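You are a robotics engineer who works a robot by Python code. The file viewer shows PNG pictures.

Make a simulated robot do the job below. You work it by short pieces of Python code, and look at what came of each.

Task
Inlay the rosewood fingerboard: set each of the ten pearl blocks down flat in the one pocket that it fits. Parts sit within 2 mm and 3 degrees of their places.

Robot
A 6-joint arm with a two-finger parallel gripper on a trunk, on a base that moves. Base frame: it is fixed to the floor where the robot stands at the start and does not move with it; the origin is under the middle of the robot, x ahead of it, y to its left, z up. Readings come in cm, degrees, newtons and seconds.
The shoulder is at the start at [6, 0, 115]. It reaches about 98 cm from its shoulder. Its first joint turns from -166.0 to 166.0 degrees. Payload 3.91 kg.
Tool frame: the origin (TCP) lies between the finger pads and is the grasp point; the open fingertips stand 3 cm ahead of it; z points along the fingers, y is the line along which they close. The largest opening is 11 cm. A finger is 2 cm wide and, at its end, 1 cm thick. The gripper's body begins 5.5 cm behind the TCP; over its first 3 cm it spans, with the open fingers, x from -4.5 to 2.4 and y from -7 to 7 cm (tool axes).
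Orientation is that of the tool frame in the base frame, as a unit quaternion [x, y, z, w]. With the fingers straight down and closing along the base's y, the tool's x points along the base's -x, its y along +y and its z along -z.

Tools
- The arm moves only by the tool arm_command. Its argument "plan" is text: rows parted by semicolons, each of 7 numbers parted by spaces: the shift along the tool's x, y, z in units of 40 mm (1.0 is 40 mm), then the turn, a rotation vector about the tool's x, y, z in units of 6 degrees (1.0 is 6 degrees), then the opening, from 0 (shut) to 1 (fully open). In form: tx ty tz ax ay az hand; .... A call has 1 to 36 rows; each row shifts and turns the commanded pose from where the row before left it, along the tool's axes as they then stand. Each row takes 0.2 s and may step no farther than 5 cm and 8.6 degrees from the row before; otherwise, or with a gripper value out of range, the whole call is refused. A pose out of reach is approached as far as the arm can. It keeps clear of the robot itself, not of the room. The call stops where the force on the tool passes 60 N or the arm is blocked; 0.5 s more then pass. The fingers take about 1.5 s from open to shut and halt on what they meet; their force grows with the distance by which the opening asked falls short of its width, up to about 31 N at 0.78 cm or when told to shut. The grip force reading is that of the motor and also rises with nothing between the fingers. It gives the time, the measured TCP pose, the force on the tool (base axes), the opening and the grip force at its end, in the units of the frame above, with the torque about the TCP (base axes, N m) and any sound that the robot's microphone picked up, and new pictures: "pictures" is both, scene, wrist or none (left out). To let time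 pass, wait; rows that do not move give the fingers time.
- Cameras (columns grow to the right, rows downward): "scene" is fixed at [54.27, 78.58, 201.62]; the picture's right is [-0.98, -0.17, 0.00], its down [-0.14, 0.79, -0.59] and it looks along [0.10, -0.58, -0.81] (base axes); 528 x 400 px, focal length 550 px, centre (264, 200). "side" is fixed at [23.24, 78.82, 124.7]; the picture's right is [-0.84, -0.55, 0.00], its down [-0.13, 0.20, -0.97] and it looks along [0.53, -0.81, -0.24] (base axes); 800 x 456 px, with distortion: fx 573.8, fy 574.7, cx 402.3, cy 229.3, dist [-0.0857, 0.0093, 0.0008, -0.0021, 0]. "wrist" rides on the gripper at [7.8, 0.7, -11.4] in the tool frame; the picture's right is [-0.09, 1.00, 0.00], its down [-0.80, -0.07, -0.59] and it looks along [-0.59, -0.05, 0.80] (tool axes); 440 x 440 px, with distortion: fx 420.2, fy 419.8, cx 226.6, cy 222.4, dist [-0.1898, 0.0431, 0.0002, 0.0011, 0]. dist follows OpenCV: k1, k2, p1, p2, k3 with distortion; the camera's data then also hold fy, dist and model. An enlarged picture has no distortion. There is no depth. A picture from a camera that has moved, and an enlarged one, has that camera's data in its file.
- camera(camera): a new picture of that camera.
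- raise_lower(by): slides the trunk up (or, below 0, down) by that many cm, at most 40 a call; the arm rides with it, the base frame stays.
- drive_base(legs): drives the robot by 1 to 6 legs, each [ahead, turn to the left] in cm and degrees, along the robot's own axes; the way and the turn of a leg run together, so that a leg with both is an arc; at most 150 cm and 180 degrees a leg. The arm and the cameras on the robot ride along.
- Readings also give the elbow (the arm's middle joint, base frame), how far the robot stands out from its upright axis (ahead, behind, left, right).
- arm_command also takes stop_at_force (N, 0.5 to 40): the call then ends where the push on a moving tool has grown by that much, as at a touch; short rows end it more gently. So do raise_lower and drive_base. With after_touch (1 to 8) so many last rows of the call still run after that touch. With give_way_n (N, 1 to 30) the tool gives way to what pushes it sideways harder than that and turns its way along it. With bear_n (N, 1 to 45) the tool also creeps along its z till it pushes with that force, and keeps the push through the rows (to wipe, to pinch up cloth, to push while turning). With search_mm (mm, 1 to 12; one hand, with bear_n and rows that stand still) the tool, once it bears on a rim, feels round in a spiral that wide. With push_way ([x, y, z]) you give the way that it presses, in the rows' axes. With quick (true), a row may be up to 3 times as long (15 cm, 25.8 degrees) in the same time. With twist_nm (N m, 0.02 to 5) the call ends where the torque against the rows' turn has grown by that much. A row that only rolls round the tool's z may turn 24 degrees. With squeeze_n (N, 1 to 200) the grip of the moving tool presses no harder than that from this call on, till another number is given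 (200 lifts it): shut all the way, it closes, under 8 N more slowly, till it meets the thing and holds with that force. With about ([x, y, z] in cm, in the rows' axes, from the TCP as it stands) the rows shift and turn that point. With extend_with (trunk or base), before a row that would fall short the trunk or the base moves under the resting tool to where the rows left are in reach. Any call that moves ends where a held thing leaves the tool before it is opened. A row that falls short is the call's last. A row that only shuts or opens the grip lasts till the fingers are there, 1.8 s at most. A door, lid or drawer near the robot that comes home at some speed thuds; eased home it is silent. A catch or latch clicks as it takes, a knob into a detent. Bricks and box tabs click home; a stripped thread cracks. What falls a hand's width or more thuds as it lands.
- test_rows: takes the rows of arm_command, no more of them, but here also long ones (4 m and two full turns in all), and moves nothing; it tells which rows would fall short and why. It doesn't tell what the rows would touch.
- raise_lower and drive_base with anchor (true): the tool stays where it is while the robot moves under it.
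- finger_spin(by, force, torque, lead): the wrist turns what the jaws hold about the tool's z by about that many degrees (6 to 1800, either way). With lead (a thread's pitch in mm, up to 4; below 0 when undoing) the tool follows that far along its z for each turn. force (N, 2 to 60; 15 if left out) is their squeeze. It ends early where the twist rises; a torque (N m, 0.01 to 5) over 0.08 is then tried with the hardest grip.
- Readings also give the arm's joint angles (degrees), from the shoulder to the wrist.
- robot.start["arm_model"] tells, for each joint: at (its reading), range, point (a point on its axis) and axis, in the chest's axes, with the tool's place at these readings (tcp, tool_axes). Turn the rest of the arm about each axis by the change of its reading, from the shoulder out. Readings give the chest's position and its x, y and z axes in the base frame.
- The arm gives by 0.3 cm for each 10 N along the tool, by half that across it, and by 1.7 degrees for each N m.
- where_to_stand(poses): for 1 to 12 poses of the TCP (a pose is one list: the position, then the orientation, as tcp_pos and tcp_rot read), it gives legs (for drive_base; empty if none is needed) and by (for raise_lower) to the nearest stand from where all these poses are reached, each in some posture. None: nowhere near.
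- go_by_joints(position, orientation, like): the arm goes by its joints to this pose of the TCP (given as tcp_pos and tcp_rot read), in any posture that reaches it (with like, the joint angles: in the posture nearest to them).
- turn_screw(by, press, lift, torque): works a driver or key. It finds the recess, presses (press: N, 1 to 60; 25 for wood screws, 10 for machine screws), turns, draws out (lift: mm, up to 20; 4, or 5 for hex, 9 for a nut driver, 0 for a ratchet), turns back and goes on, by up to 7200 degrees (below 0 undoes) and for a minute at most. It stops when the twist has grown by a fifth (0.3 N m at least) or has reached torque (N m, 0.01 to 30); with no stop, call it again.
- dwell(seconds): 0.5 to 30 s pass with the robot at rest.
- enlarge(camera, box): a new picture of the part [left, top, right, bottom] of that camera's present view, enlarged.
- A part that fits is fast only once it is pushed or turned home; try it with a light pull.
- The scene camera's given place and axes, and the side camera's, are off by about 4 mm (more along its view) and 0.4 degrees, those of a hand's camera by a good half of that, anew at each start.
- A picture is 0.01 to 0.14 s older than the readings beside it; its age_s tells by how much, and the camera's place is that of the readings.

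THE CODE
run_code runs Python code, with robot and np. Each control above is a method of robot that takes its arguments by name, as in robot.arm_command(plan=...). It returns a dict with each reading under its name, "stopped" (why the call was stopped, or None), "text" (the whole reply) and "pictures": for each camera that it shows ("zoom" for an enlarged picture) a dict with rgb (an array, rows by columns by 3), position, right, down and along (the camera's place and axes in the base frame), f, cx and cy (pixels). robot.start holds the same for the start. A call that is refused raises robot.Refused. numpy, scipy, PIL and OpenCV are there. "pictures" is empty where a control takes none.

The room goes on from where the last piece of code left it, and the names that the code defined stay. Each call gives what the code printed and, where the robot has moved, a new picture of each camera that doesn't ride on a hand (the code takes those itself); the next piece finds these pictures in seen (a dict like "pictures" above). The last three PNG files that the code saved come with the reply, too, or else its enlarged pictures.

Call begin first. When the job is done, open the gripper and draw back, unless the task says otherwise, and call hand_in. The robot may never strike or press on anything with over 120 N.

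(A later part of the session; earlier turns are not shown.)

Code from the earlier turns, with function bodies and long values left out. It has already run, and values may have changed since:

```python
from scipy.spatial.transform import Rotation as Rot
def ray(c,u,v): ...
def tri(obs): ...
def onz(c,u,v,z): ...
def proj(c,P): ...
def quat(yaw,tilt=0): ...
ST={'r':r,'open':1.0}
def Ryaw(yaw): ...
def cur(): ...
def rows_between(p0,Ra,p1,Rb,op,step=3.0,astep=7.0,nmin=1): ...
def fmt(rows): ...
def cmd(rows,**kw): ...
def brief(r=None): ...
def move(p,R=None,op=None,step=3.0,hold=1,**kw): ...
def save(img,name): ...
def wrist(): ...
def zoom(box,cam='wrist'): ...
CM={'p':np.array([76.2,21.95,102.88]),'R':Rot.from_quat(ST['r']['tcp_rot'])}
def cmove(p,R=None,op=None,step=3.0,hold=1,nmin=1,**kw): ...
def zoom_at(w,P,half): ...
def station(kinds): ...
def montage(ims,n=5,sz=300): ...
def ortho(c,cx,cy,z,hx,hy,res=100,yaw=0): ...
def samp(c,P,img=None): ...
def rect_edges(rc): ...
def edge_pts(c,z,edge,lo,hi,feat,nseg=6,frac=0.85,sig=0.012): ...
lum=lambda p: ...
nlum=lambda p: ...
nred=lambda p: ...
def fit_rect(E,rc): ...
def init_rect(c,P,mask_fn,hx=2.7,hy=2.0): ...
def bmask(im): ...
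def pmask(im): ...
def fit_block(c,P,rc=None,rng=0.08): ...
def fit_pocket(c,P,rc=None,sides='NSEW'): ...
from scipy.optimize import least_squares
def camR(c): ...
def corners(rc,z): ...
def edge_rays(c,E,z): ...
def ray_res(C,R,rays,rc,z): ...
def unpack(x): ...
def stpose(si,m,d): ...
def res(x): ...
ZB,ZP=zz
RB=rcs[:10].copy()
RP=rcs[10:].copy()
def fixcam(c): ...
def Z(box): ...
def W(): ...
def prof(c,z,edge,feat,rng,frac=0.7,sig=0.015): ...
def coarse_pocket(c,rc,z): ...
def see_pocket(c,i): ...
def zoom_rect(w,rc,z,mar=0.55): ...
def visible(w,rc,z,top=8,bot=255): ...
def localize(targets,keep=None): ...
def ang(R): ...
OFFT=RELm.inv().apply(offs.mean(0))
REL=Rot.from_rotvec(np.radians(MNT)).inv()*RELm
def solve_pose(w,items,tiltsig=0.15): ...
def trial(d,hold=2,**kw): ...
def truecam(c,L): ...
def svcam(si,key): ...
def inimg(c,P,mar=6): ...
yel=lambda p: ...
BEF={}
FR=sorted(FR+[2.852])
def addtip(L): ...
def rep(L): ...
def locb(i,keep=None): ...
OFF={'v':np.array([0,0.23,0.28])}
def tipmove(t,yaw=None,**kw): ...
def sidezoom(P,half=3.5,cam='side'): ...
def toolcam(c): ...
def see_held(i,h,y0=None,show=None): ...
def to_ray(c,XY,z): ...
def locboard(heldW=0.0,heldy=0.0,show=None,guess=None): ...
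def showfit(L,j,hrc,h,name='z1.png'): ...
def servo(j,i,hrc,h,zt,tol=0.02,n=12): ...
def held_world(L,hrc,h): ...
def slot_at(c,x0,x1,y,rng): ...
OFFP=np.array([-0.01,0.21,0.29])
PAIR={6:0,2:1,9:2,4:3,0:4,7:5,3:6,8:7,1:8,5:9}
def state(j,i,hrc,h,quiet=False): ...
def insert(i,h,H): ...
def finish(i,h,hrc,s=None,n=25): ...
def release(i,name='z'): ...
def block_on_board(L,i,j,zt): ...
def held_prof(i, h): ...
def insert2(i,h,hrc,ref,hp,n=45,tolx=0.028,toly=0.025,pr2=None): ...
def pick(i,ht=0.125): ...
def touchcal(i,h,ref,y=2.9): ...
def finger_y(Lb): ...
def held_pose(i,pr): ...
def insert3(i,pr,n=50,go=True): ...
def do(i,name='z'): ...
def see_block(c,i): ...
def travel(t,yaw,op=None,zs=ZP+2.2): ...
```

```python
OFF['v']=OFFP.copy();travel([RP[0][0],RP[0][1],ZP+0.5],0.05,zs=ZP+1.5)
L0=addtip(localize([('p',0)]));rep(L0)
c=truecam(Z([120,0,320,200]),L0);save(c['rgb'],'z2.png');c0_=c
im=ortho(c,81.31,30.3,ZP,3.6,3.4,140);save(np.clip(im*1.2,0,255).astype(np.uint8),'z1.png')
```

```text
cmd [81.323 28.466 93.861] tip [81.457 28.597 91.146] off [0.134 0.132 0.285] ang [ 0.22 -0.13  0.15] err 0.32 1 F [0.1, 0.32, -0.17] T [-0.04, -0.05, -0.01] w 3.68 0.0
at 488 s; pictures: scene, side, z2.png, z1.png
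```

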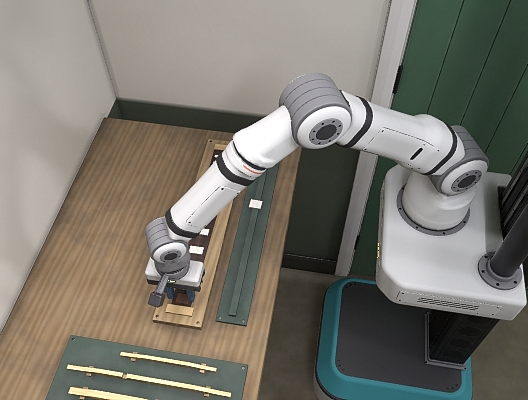

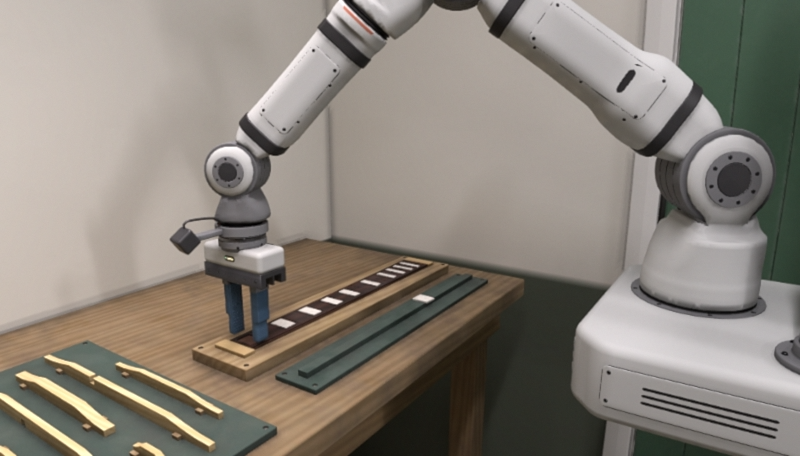

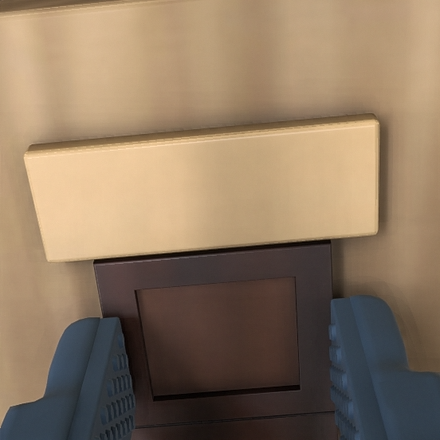

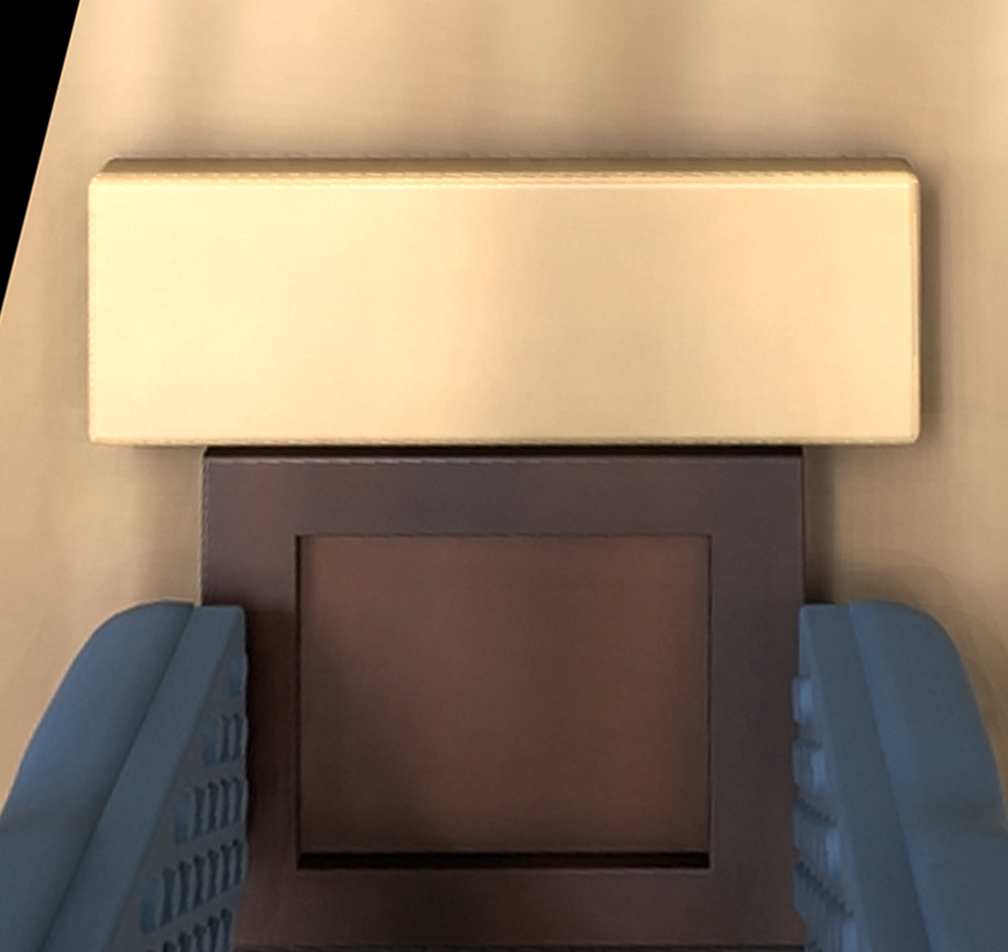

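```python
lg=lambda p:np.log(p[...,1]+5)
nlg=lambda p:-np.log(p[...,1]+5)
ZS=ZP-0.1
def nutfeats():
    F=[]
    for x in (-1.6,-0.8,0,0.8,1.6): F.append(dict(m=np.array([81.31+x,30.5]),n=np.array([0,1.]),h=0.35,z=ZS,f=lg,k='y'))
    for y in (30.05,30.27):
        F.append(dict(m=np.array([np.polyval(BEF['W'],y),y]),n=np.array([-1.,0]),h=0.1,z=ZP,f=lg,k='W'))
        F.append(dict(m=np.array([np.polyval(BEF['E'],y),y]),n=np.array([1.,0]),h=0.1,z=ZP,f=lg,k='E'))
    for y in (30.9,31.4,31.9):
        F.append(dict(m=np.array([78.32,y]),n=np.array([-1.,0]),h=0.22,z=ZS,f=nlg,k='sW'))
        F.append(dict(m=np.array([84.29,y]),n=np.array([1.,0]),h=0.22,z=ZS,f=nlg,k='sE'))
    return F
def meas(c,f,rng):
    return edge_pts(c,f['z'],(f['m'],f['n'],np.array([-f['n'][1],f['n'][0]]),f['h']),-rng,rng,f['f'],nseg=1,frac=1)[0]
NUTBOX=[120,40,320,180]
cN=truecam(Z(NUTBOX),L0);NF=nutfeats()
for f in NF:
    q=meas(cN,f,0.08);print(f['k'],f['m'],q);f['m']=q[:2]
cS=truecam(Z([165,165,290,262]),L0);NFR=[]
for y in FR[-2:]:
    for a,b in [(-0.9,0),(0,0.9)]:
        q=slot_at(cS,81.315+a,81.315+b,y,0.08);print(y,q)
        if q: NFR.append((a,b,q[0]))
def locnut(heldW=0,heldy=0):
    w=W();cs=[Z(NUTBOX),Z([165,165,290,262])];Rc=camR(w);Rt=Rc*REL
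    C0=0.5*(w['position']+np.array(ST['r']['tcp_pos'])+Rt.apply(OFFT))+np.array([0,0.03,0.03])
    L=addtip(dict(C=C0,Rc=Rc,R=Rt))
    for it,rng in enumerate((0.3,0.1,0.04)):
        obs=[];c=truecam(cs[0],L)
        for f in NF:
            if it==0 and (f['k'] not in('y','W') or (f['k']=='W' and f['m'][1]<30.2)): continue
            q=meas(c,f,rng)
            if q[2]>0.005: obs.append((to_ray(c,q[None,:2],f['z'])[0],f['n'],f['n']@f['m'],f['z']))
        if it>0:
            c=truecam(cs[1],L);t=L['t'];C=L['C'];yS=C[1]+(t[1]+heldy-heldW/2-C[1])*(C[2]-ZP)/(C[2]-t[2]-0.25)-0.15
            for a,b,y in NFR:
                q=slot_at(c,81.315+a,81.315+b,y,rng) if y<yS else None
                if q and q[1]>0.02: obs.append((to_ray(c,np.array([[81.315+(a+b)/2,q[0]]]),ZP)[0],np.array([0,1.]),y,ZP))
        rays=np.array([o[0] for o in obs]);ns=np.array([o[1] for o in obs]);cc=np.array([o[2] for o in obs]);zs=np.array([o[3] for o in obs])
        def f_(d):
            R=(Rot.from_rotvec(np.radians(d[3:]))*Rc).as_matrix();Cc=C0+d[:3];D=rays@R.T;P=Cc+D*((zs-Cc[2])/D[:,2])[:,None]
            return np.concatenate([d/np.array([.3,.3,.15,.12,.12,.2]),((P[:,:2]*ns).sum(1)-cc)/0.004])
        s=least_squares(f_,np.zeros(6),loss='soft_l1');d=s.x;Rn=Rot.from_rotvec(np.radians(d[3:]))*Rc
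        L=addtip(dict(C=C0+d[:3],Rc=Rn,R=Rn*REL,err=float(np.sqrt(np.mean(s.fun[6:]**2))),n=(int((ns[:,1]==1).sum()),int((ns[:,0]>0.9).sum()),int((ns[:,0]<-0.9).sum())),w=w,res=s.fun[6:]))
    return L
for d in ([0,0,0],[-0.15,0.1,-0.2],[0,0,-0.15]):
    cmove(CM['p']+d,hold=3);La=addtip(localize([('p',0)]));Lb=locnut();print(La['t'],Lb['t']-La['t'],ang(La['R']),ang(Lb['R']),Lb['err'],Lb['n'])
```

```text
y [79.71 30.5 ] [79.71  30.464  0.209]
y [80.51 30.5 ] [80.51  30.465  0.214]
y [81.31 30.5 ] [81.31  30.466  0.211]
y [82.11 30.5 ] [82.11  30.468  0.203]
y [82.91 30.5 ] [82.91  30.469  0.206]
W [79.157 30.05 ] [79.159 30.05   0.044]
E [83.474 30.05 ] [83.471 30.05   0.028]
W [79.16 30.27] [79.163 30.27   0.049]
E [83.471 30.27 ] [83.469 30.27   0.026]
sW [78.32 30.9 ] [78.325 30.9    0.034]
sE [84.29 30.9 ] [84.304 30.9    0.089]
sW [78.32 31.4 ] [78.325 31.4    0.038]
sE [84.29 31.4 ] [84.301 31.4    0.084]
sW [78.32 31.9 ] [78.324 31.9    0.04 ]
sE [84.29 31.9 ] [84.303 31.9    0.072]
23.575148184962327 (np.float64(23.563849353901496), np.float32(0.06973712))
23.575148184962327 (np.float64(23.565215172052568), np.float32(0.07985786))
26.901454561301456 (np.float64(26.898793927177017), np.float32(0.037608624))
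26.901454561301456 (np.float64(26.899643934625093), np.float32(0.07335487))
[81.452 28.589 91.157] [-0.    -0.001  0.002] [ 0.212 -0.125  0.156] [ 0.235 -0.108  0.126] 0.17838130874261912 (9, 5, 5)
[81.317 28.706 90.98 ] [0.002 0.    0.002] [ 0.247 -0.145  0.152] [ 0.237 -0.119  0.158] 0.1527298166560092 (9, 5, 5)
[81.259 28.697 90.816] [ 0.    -0.002 -0.001] [ 0.276 -0.065  0.123] [ 0.242 -0.033  0.118] 0.2764714717135397 (9, 5, 5)
at 490 s; pictures: scene, side, 1779_zoom.png, 1781_zoom.png, 1782_zoom.png
```

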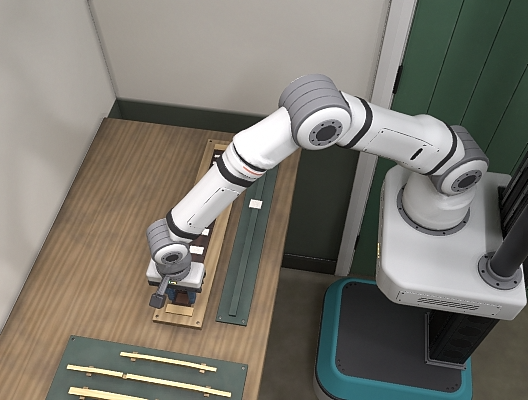

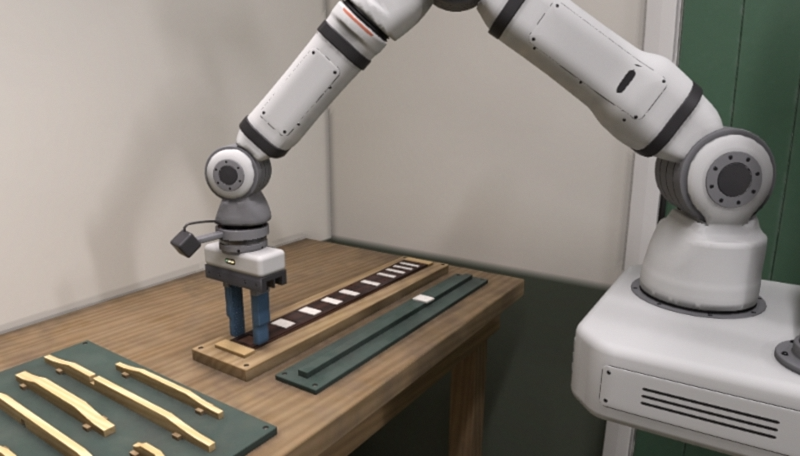

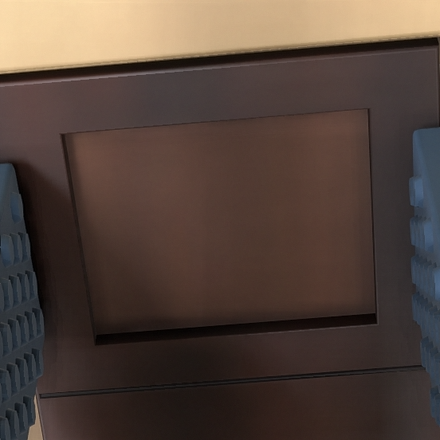

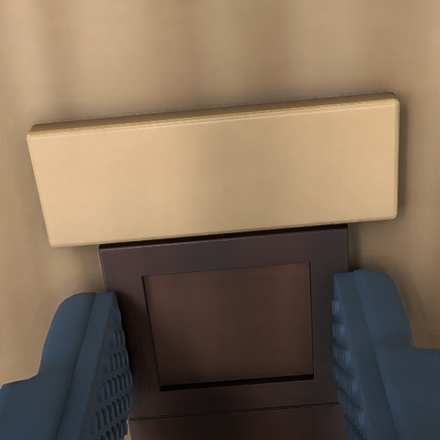

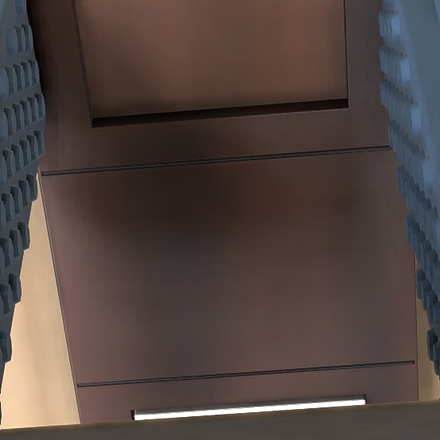

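```python
_locboard=locboard
def locboard(heldW=0.0,heldy=0.0):
    return locnut(heldW,heldy) if CM['p'][1]>26.5 else _locboard(heldW,heldy)
ok,tp=do(6)
```

```text
cmd [69.953 -0.017 93.362] tip [69.89   0.107 90.659] off [-0.063  0.125  0.297] ang [ 0.07 -0.14 -2.85] err 0.36 1 F [-0.13, -0.02, -0.16] T [0.01, 0.02, -0.03] w 3.68 0.0
  cmd [70.025  0.078 92.786] tip [70.023  0.283 90.158] off [-0.002  0.205  0.373] ang [ 0.15 -0.12 -2.86] err 0.48 1 F [0.14, 0.15, -0.1] T [-0.01, 0.03, 0.0] w 3.68 0.1
  cmd [69.988  0.03  92.732] tip [70.011  0.278 90.166] off [0.023 0.247 0.434] ang [ 0.15 -0.12 -2.87] err 0.47 1 F [-0.3, 0.03, 0.01] T [-0.01, -0.01, 0.01] w 3.68 0.1
  cmd [69.959 -0.015 92.673] tip [69.846  0.151 90.012] off [-0.113  0.166  0.339] ang [ 0.16 -0.11 -2.85] err 0.40 1 F [0.13, 0.03, -0.13] T [0.01, -0.03, 0.04] w 3.68 0.1
  cmd [70.028 -0.015 92.722] tip [69.959  0.159 90.096] off [-0.069  0.174  0.373] ang [ 0.16 -0.13 -2.86] err 0.40 1 F [0.06, -0.07, -0.19] T [-0.02, -0.01, 0.01] w 3.68 0.0
t 502.2 pos [70.01, -0.05, 92.84] rpy [  0.08  -0.08 -92.92] F [-0.3, 0.1, 0.5] T [0.01, 0.02, -0.01] w 2.8 ff 17.1
t 503.1 pos [70.0, -0.01, 93.61] rpy [  0.08  -0.08 -92.92] F [-0.6, -0.4, 0.5] T [-0.03, 0.0, -0.02] w 2.8 ff 17.2
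h 0.1267012725221548 (array([-0.003,  0.009, -0.261,  2.886,  2.334]), np.float64(0.047249329113973344), {'E': np.float64(1.4583278124121775), 'W': np.float64(-1.4093560610768896)})
[-1.119  1.207  1.323  2.326  0.115  0.094  0.052]
[-1.158  1.176  1.292  2.333  0.117 -0.25  -0.189]
[-1.158  1.176  1.294  2.334  0.117 -0.247 -0.176]
  touch cmd 93.81 tip 0.528 [ 0.29  0.09 -0.58] fit 0.13
  touch cmd 93.66 tip 0.366 [ 0.18  0.   -0.27] fit 0.12
  touch cmd 93.51 tip 0.191 [-0.07  0.43  0.07] fit 0.13
  touch cmd 93.45 tip 0.165 [ 0.19 -0.07 -0.25] fit 0.15
  touch cmd 93.39 tip 0.125 [-0.49 -0.37  0.56] fit 0.11
  touch cmd 93.33 tip 0.125 [-0.04  0.37  0.55] fit 0.11
  touch cmd 93.27 tip 0.092 [-0.4  -0.21  2.56] fit 0.11
slip [-0.011 -0.008 -0.009  0.003 -0.001  0.43   0.342]
predicted 0.13829872747784522 touch 0.0921807786546367
held y 0.025 0.027 [-1.14   1.19   1.307  2.33   0.117  0.172  0.165]
  cmd [81.311 28.44  93.761] err [ 0.008 -0.139  0.495] yaw -0.16 tip 0.587 tilt [ 0.22 -0.16] fit 0.31 (7, 5, 5) F [0.16 0.19 0.07] w 2.8
  cmd [81.303 28.579 93.386] err [ 0.099 -0.009  0.027] yaw -0.19 tip 0.119 tilt [ 0.22 -0.13] fit 0.20 (9, 5, 5) F [-0.27  0.07 -0.27] w 2.8
  cmd [81.263 28.579 93.386] err [0.005 0.078 0.001] yaw -0.22 tip 0.093 tilt [ 0.22 -0.04] fit 0.25 (9, 5, 5) F [-0.11 -0.18  0.34] w 2.8
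  cmd [81.263 28.539 93.386] err [ 0.016  0.081 -0.013] yaw 0.30 tip 0.079 tilt [ 0.23 -0.1 ] fit 0.22 (9, 5, 5) F [-0.04  0.29  0.64] w 2.8
  cmd [81.263 28.499 93.386] err [0.061 0.004 0.046] yaw 0.30 tip 0.138 tilt [ 0.21 -0.1 ] fit 0.13 (9, 5, 5) F [ 0.01 -0.08  0.14] w 2.8
  cmd [81.226 28.499 93.336] err [-0.02  -0.008  0.015] yaw -0.21 tip 0.108 tilt [ 0.21 -0.05] fit 0.20 (9, 5, 5) F [ 0.21 -0.05  0.09] w 2.8
  cmd [81.226 28.499 93.286] err [-0.02  -0.009  0.015] yaw -0.20 tip 0.107 tilt [ 0.21 -0.05] fit 0.20 (9, 5, 5) F [ 0.14  0.16 -0.12] w 2.8
  cmd [81.226 28.499 93.236] err [ 0.001 -0.006 -0.077] yaw -0.17 tip 0.015 tilt [ 0.2 -0.1] fit 0.16 (9, 5, 5) F [-0.15 -0.17  1.17] w 2.8
     slip [ 0.     0.001 -0.02   0.    -0.021]
SLIPPED
at 529 s; pictures: scene, side, held.png, z1.png, z2.png
```

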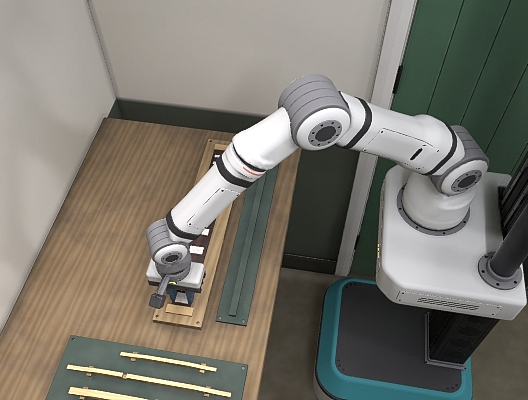

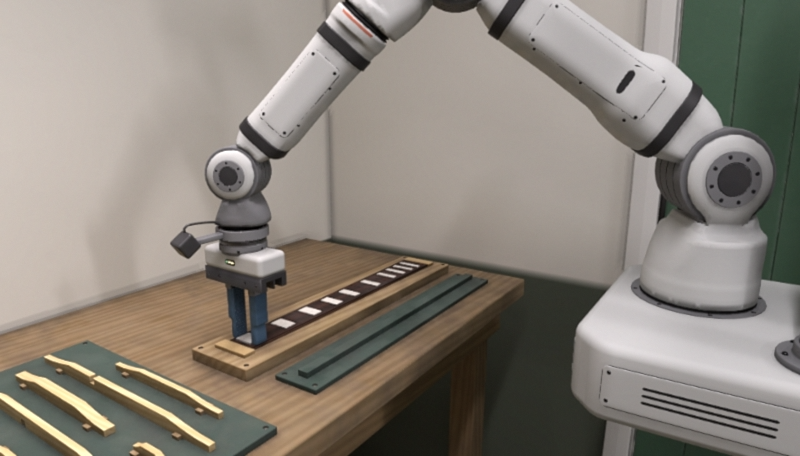

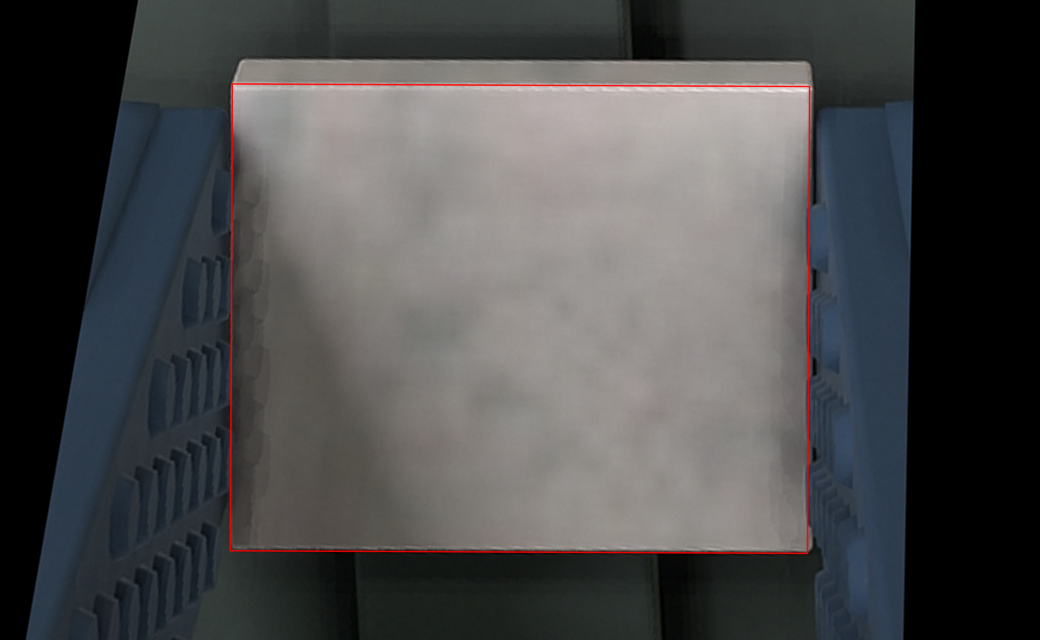

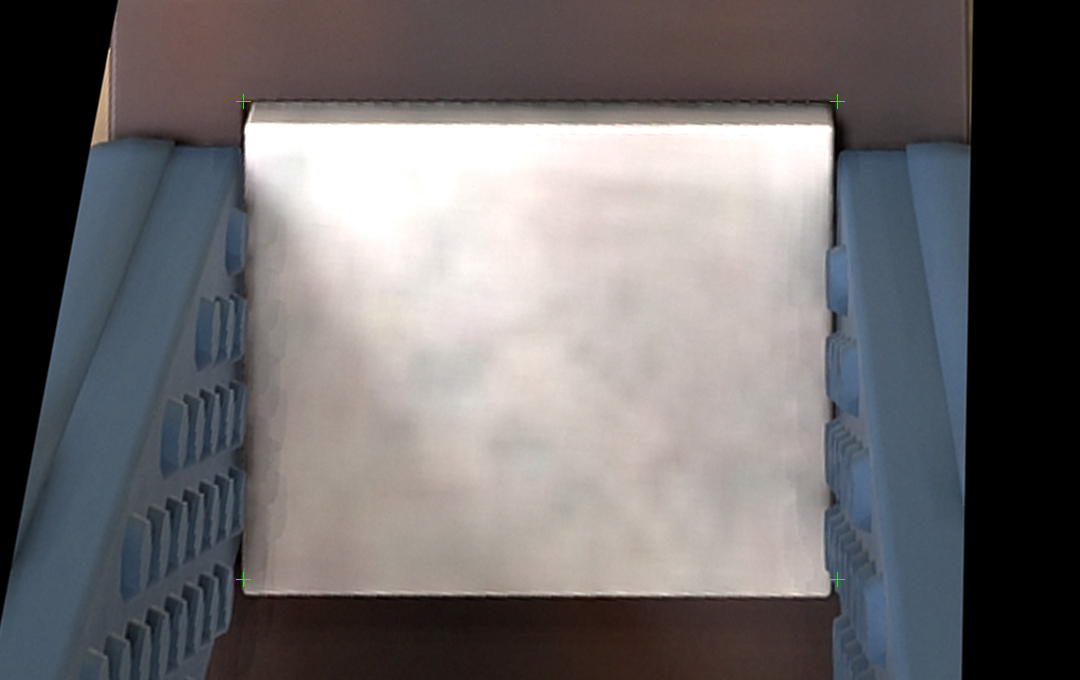

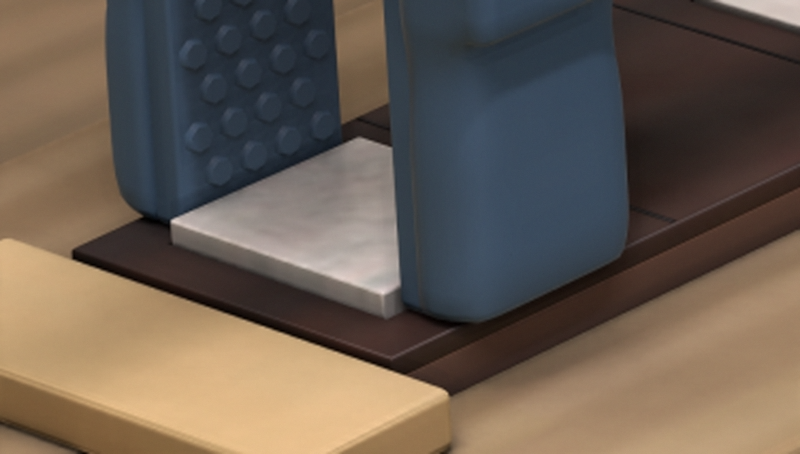

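```python
release(6)
```

```text
t 530.4 pos [81.28, 28.43, 93.45] rpy [ -0.     0.16 -90.32] F [-0.1, 0.2, 0.8] T [-0.02, 0.0, -0.02] w 3.52 ff 0.0
at 532 s; pictures: scene, side, z1.png, z2.png
```

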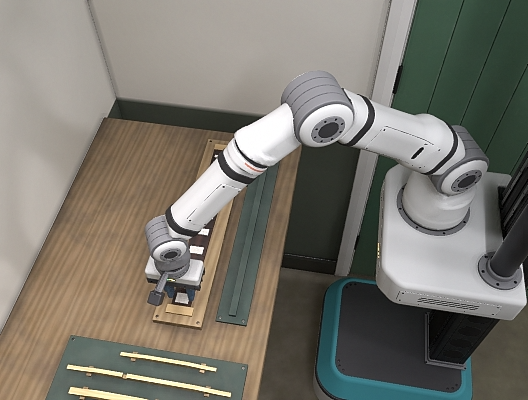

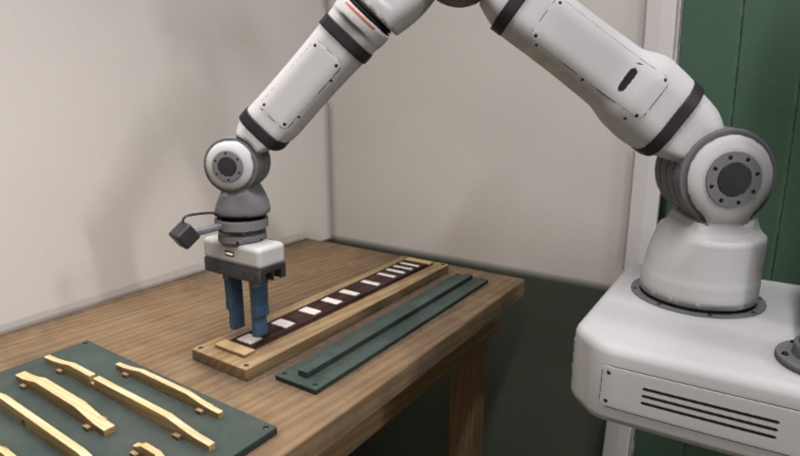

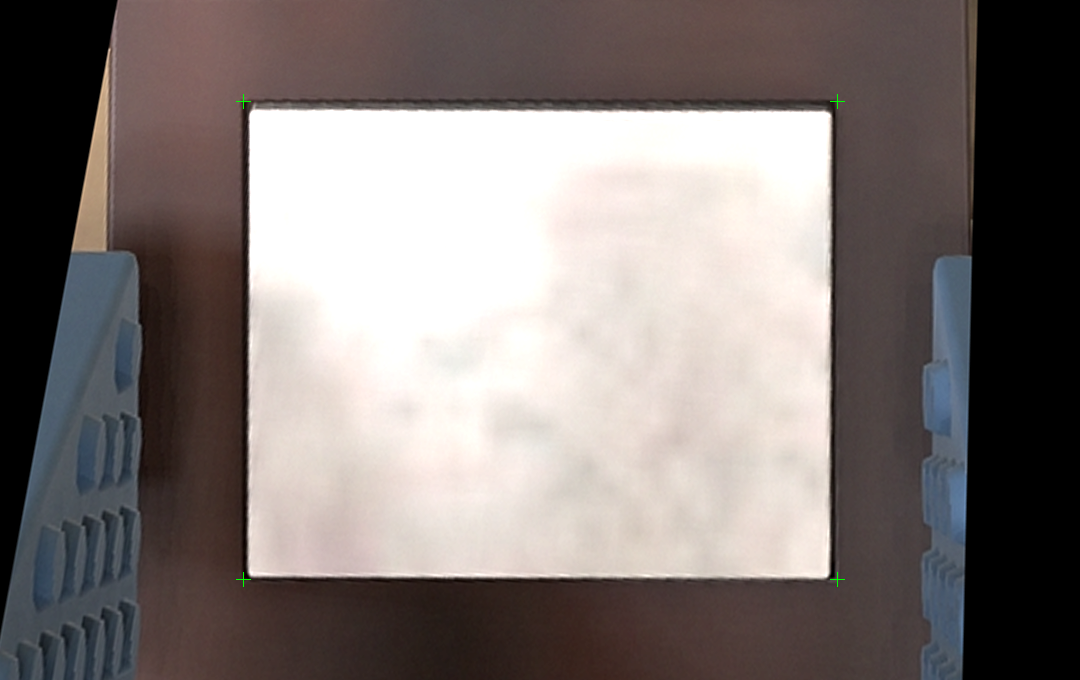

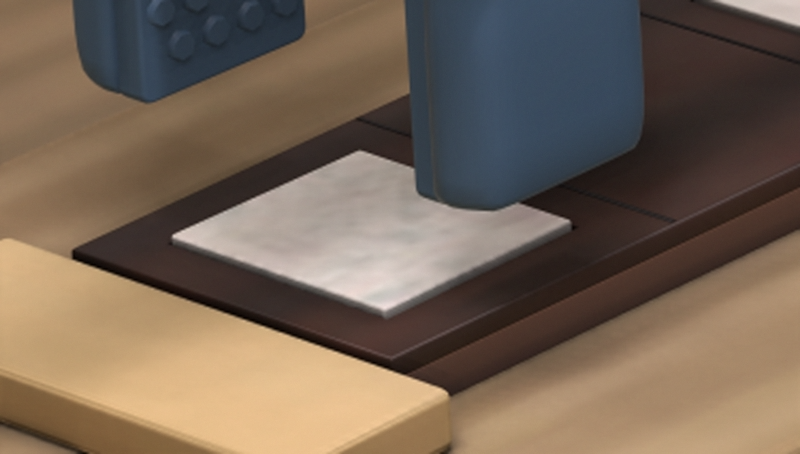

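```python
INV={v:k for k,v in PAIR.items()};RES={}
for j in range(10):
    i=INV[j];OFF['v']=OFFP.copy()
    travel([RP[j][0],RP[j][1],ZP+0.3],0.05,op=(RB[i][3]-0.9)/11,zs=ZP+1.2)
    for it in range(12):
        r=cmove(CM['p']+[0,0,-0.1 if it<2 else -0.07],hold=4,nmin=2);F=np.array(r['mean force'])
        if F[2]>4.0: break
    L=locboard(2.0,0);tip=L['t'][2]-ZP
    cmove(CM['p']+[0,0,0.5],hold=1,nmin=2)
    cmove(CM['p']+[0,0,0.9],hold=0)
    cmove(CM['p'],op=(RB[i][3]+1.0)/11,hold=4)
    L2=locboard(2.0,0);zt=ZP+0.05
    c=truecam(zoom_rect(truecam(L2['w'],L2),RP[j],zt,0.4),L2);rc=RP[j].copy();rc[3:]=RB[i][3:]
    for it in range(2):
        E={k:edge_pts(c,zt,e_,-0.06,0.06,nlum,nseg=6 if k in 'NS' else 3) for k,e_ in rect_edges(rc).items()};rc,err=fit_rect(E,rc)
    RES[j]=(tip,rc);print('pocket',j,'block',i,'F',F[2],'top above board mm %.2f'%(tip*10),'fit %.2f'%L['err'],'offset mm',((rc[:2]-RP[j][:2])*10).round(2),'yaw %.2f'%(rc[2]-0.05),'size diff mm',((rc[3:]-RB[i][3:])*10).round(2))
save(c['rgb'],'z1.png')
```

```text
pocket 0 block 6 F 4.4 top above board mm 0.79 fit 0.16 offset mm [0.14 0.07] yaw -0.01 size diff mm [0.02 0.05]
pocket 1 block 2 F 5.25 top above board mm 0.94 fit 0.54 offset mm [-0.27 -0.4 ] yaw 0.15 size diff mm [0.02 0.01]
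pocket 2 block 9 F 5.48 top above board mm 0.88 fit 0.33 offset mm [-0.29 -0.32] yaw 0.03 size diff mm [0.04 0.04]
pocket 3 block 4 F 5.26 top above board mm 0.86 fit 0.33 offset mm [-0.17  0.03] yaw -0.13 size diff mm [0.03 0.01]
pocket 4 block 0 F 5.0 top above board mm 0.88 fit 0.26 offset mm [-0.26 -0.05] yaw 0.01 size diff mm [-0.02  0.  ]
pocket 5 block 7 F 5.4 top above board mm 0.83 fit 0.31 offset mm [-0.26 -0.07] yaw 0.04 size diff mm [0.03 0.03]
pocket 6 block 3 F 5.51 top above board mm 0.83 fit 0.20 offset mm [-0.06  0.1 ] yaw 0.03 size diff mm [0.02 0.  ]
pocket 7 block 8 F 5.61 top above board mm 0.80 fit 0.18 offset mm [-0.27  0.1 ] yaw 0.01 size diff mm [ 0.01 -0.  ]
pocket 8 block 1 F 5.23 top above board mm 0.78 fit 0.25 offset mm [-0.27 -0.15] yaw 0.66 size diff mm [-0.07 -0.  ]
pocket 9 block 5 F 5.19 top above board mm 0.79 fit 0.12 offset mm [-0.13 -0.38] yaw 0.10 size diff mm [0.02 0.  ]
at 637 s; pictures: scene, side, z1.png
```

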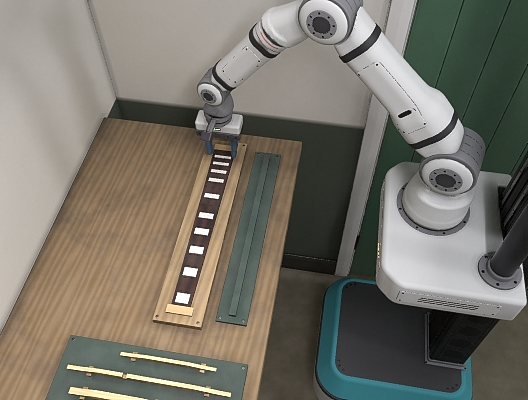

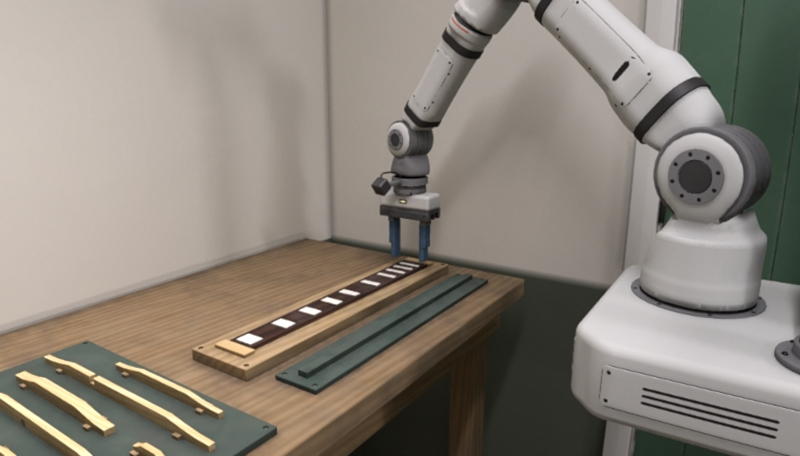

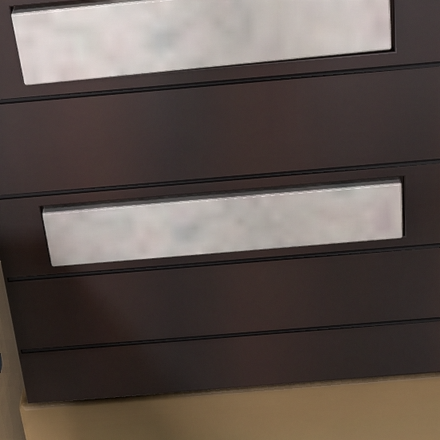

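```python
cmove(CM['p']+[0,0,8],hold=0)
cmove([64,0,114],op=1.0,hold=3);brief()
save(zoom([215,250,450,365],'side')['rgb'],'z1.png')
save(zoom([140,130,300,335],'scene')['rgb'],'z2.png')
```

```text
t 641.2 pos [64.0, 0.16, 113.94] rpy [ -0.    -0.16 -89.84] F [0.5, -0.9, 1.0] T [-0.02, 0.01, 0.04] w 10.99 ff 0.0
at 641 s; pictures: scene, side, z1.png, z2.png
```

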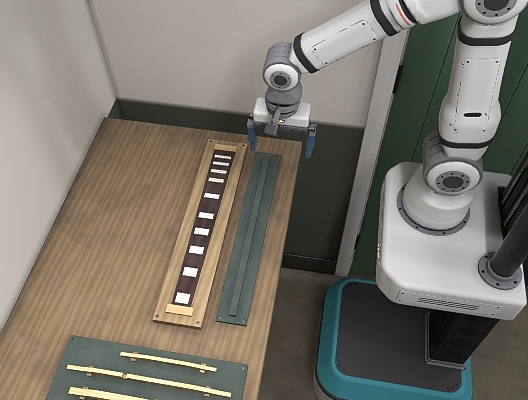

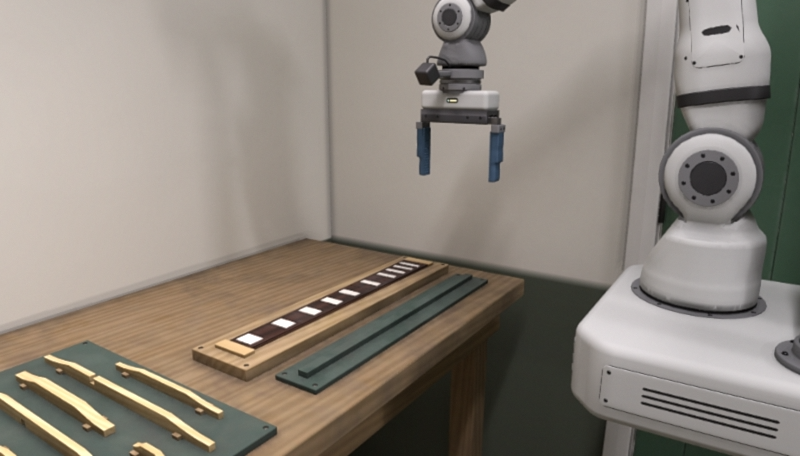

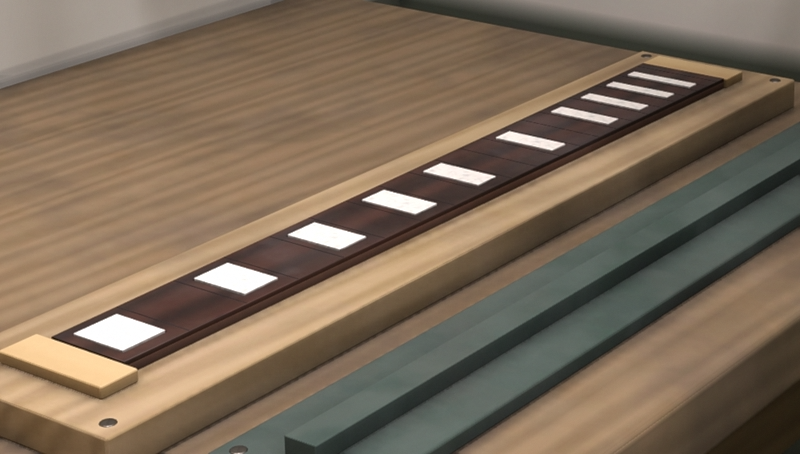

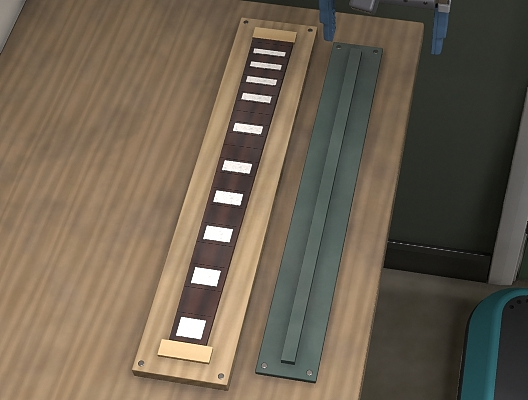

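Request:
hand_in()

```text
Handed in.
```

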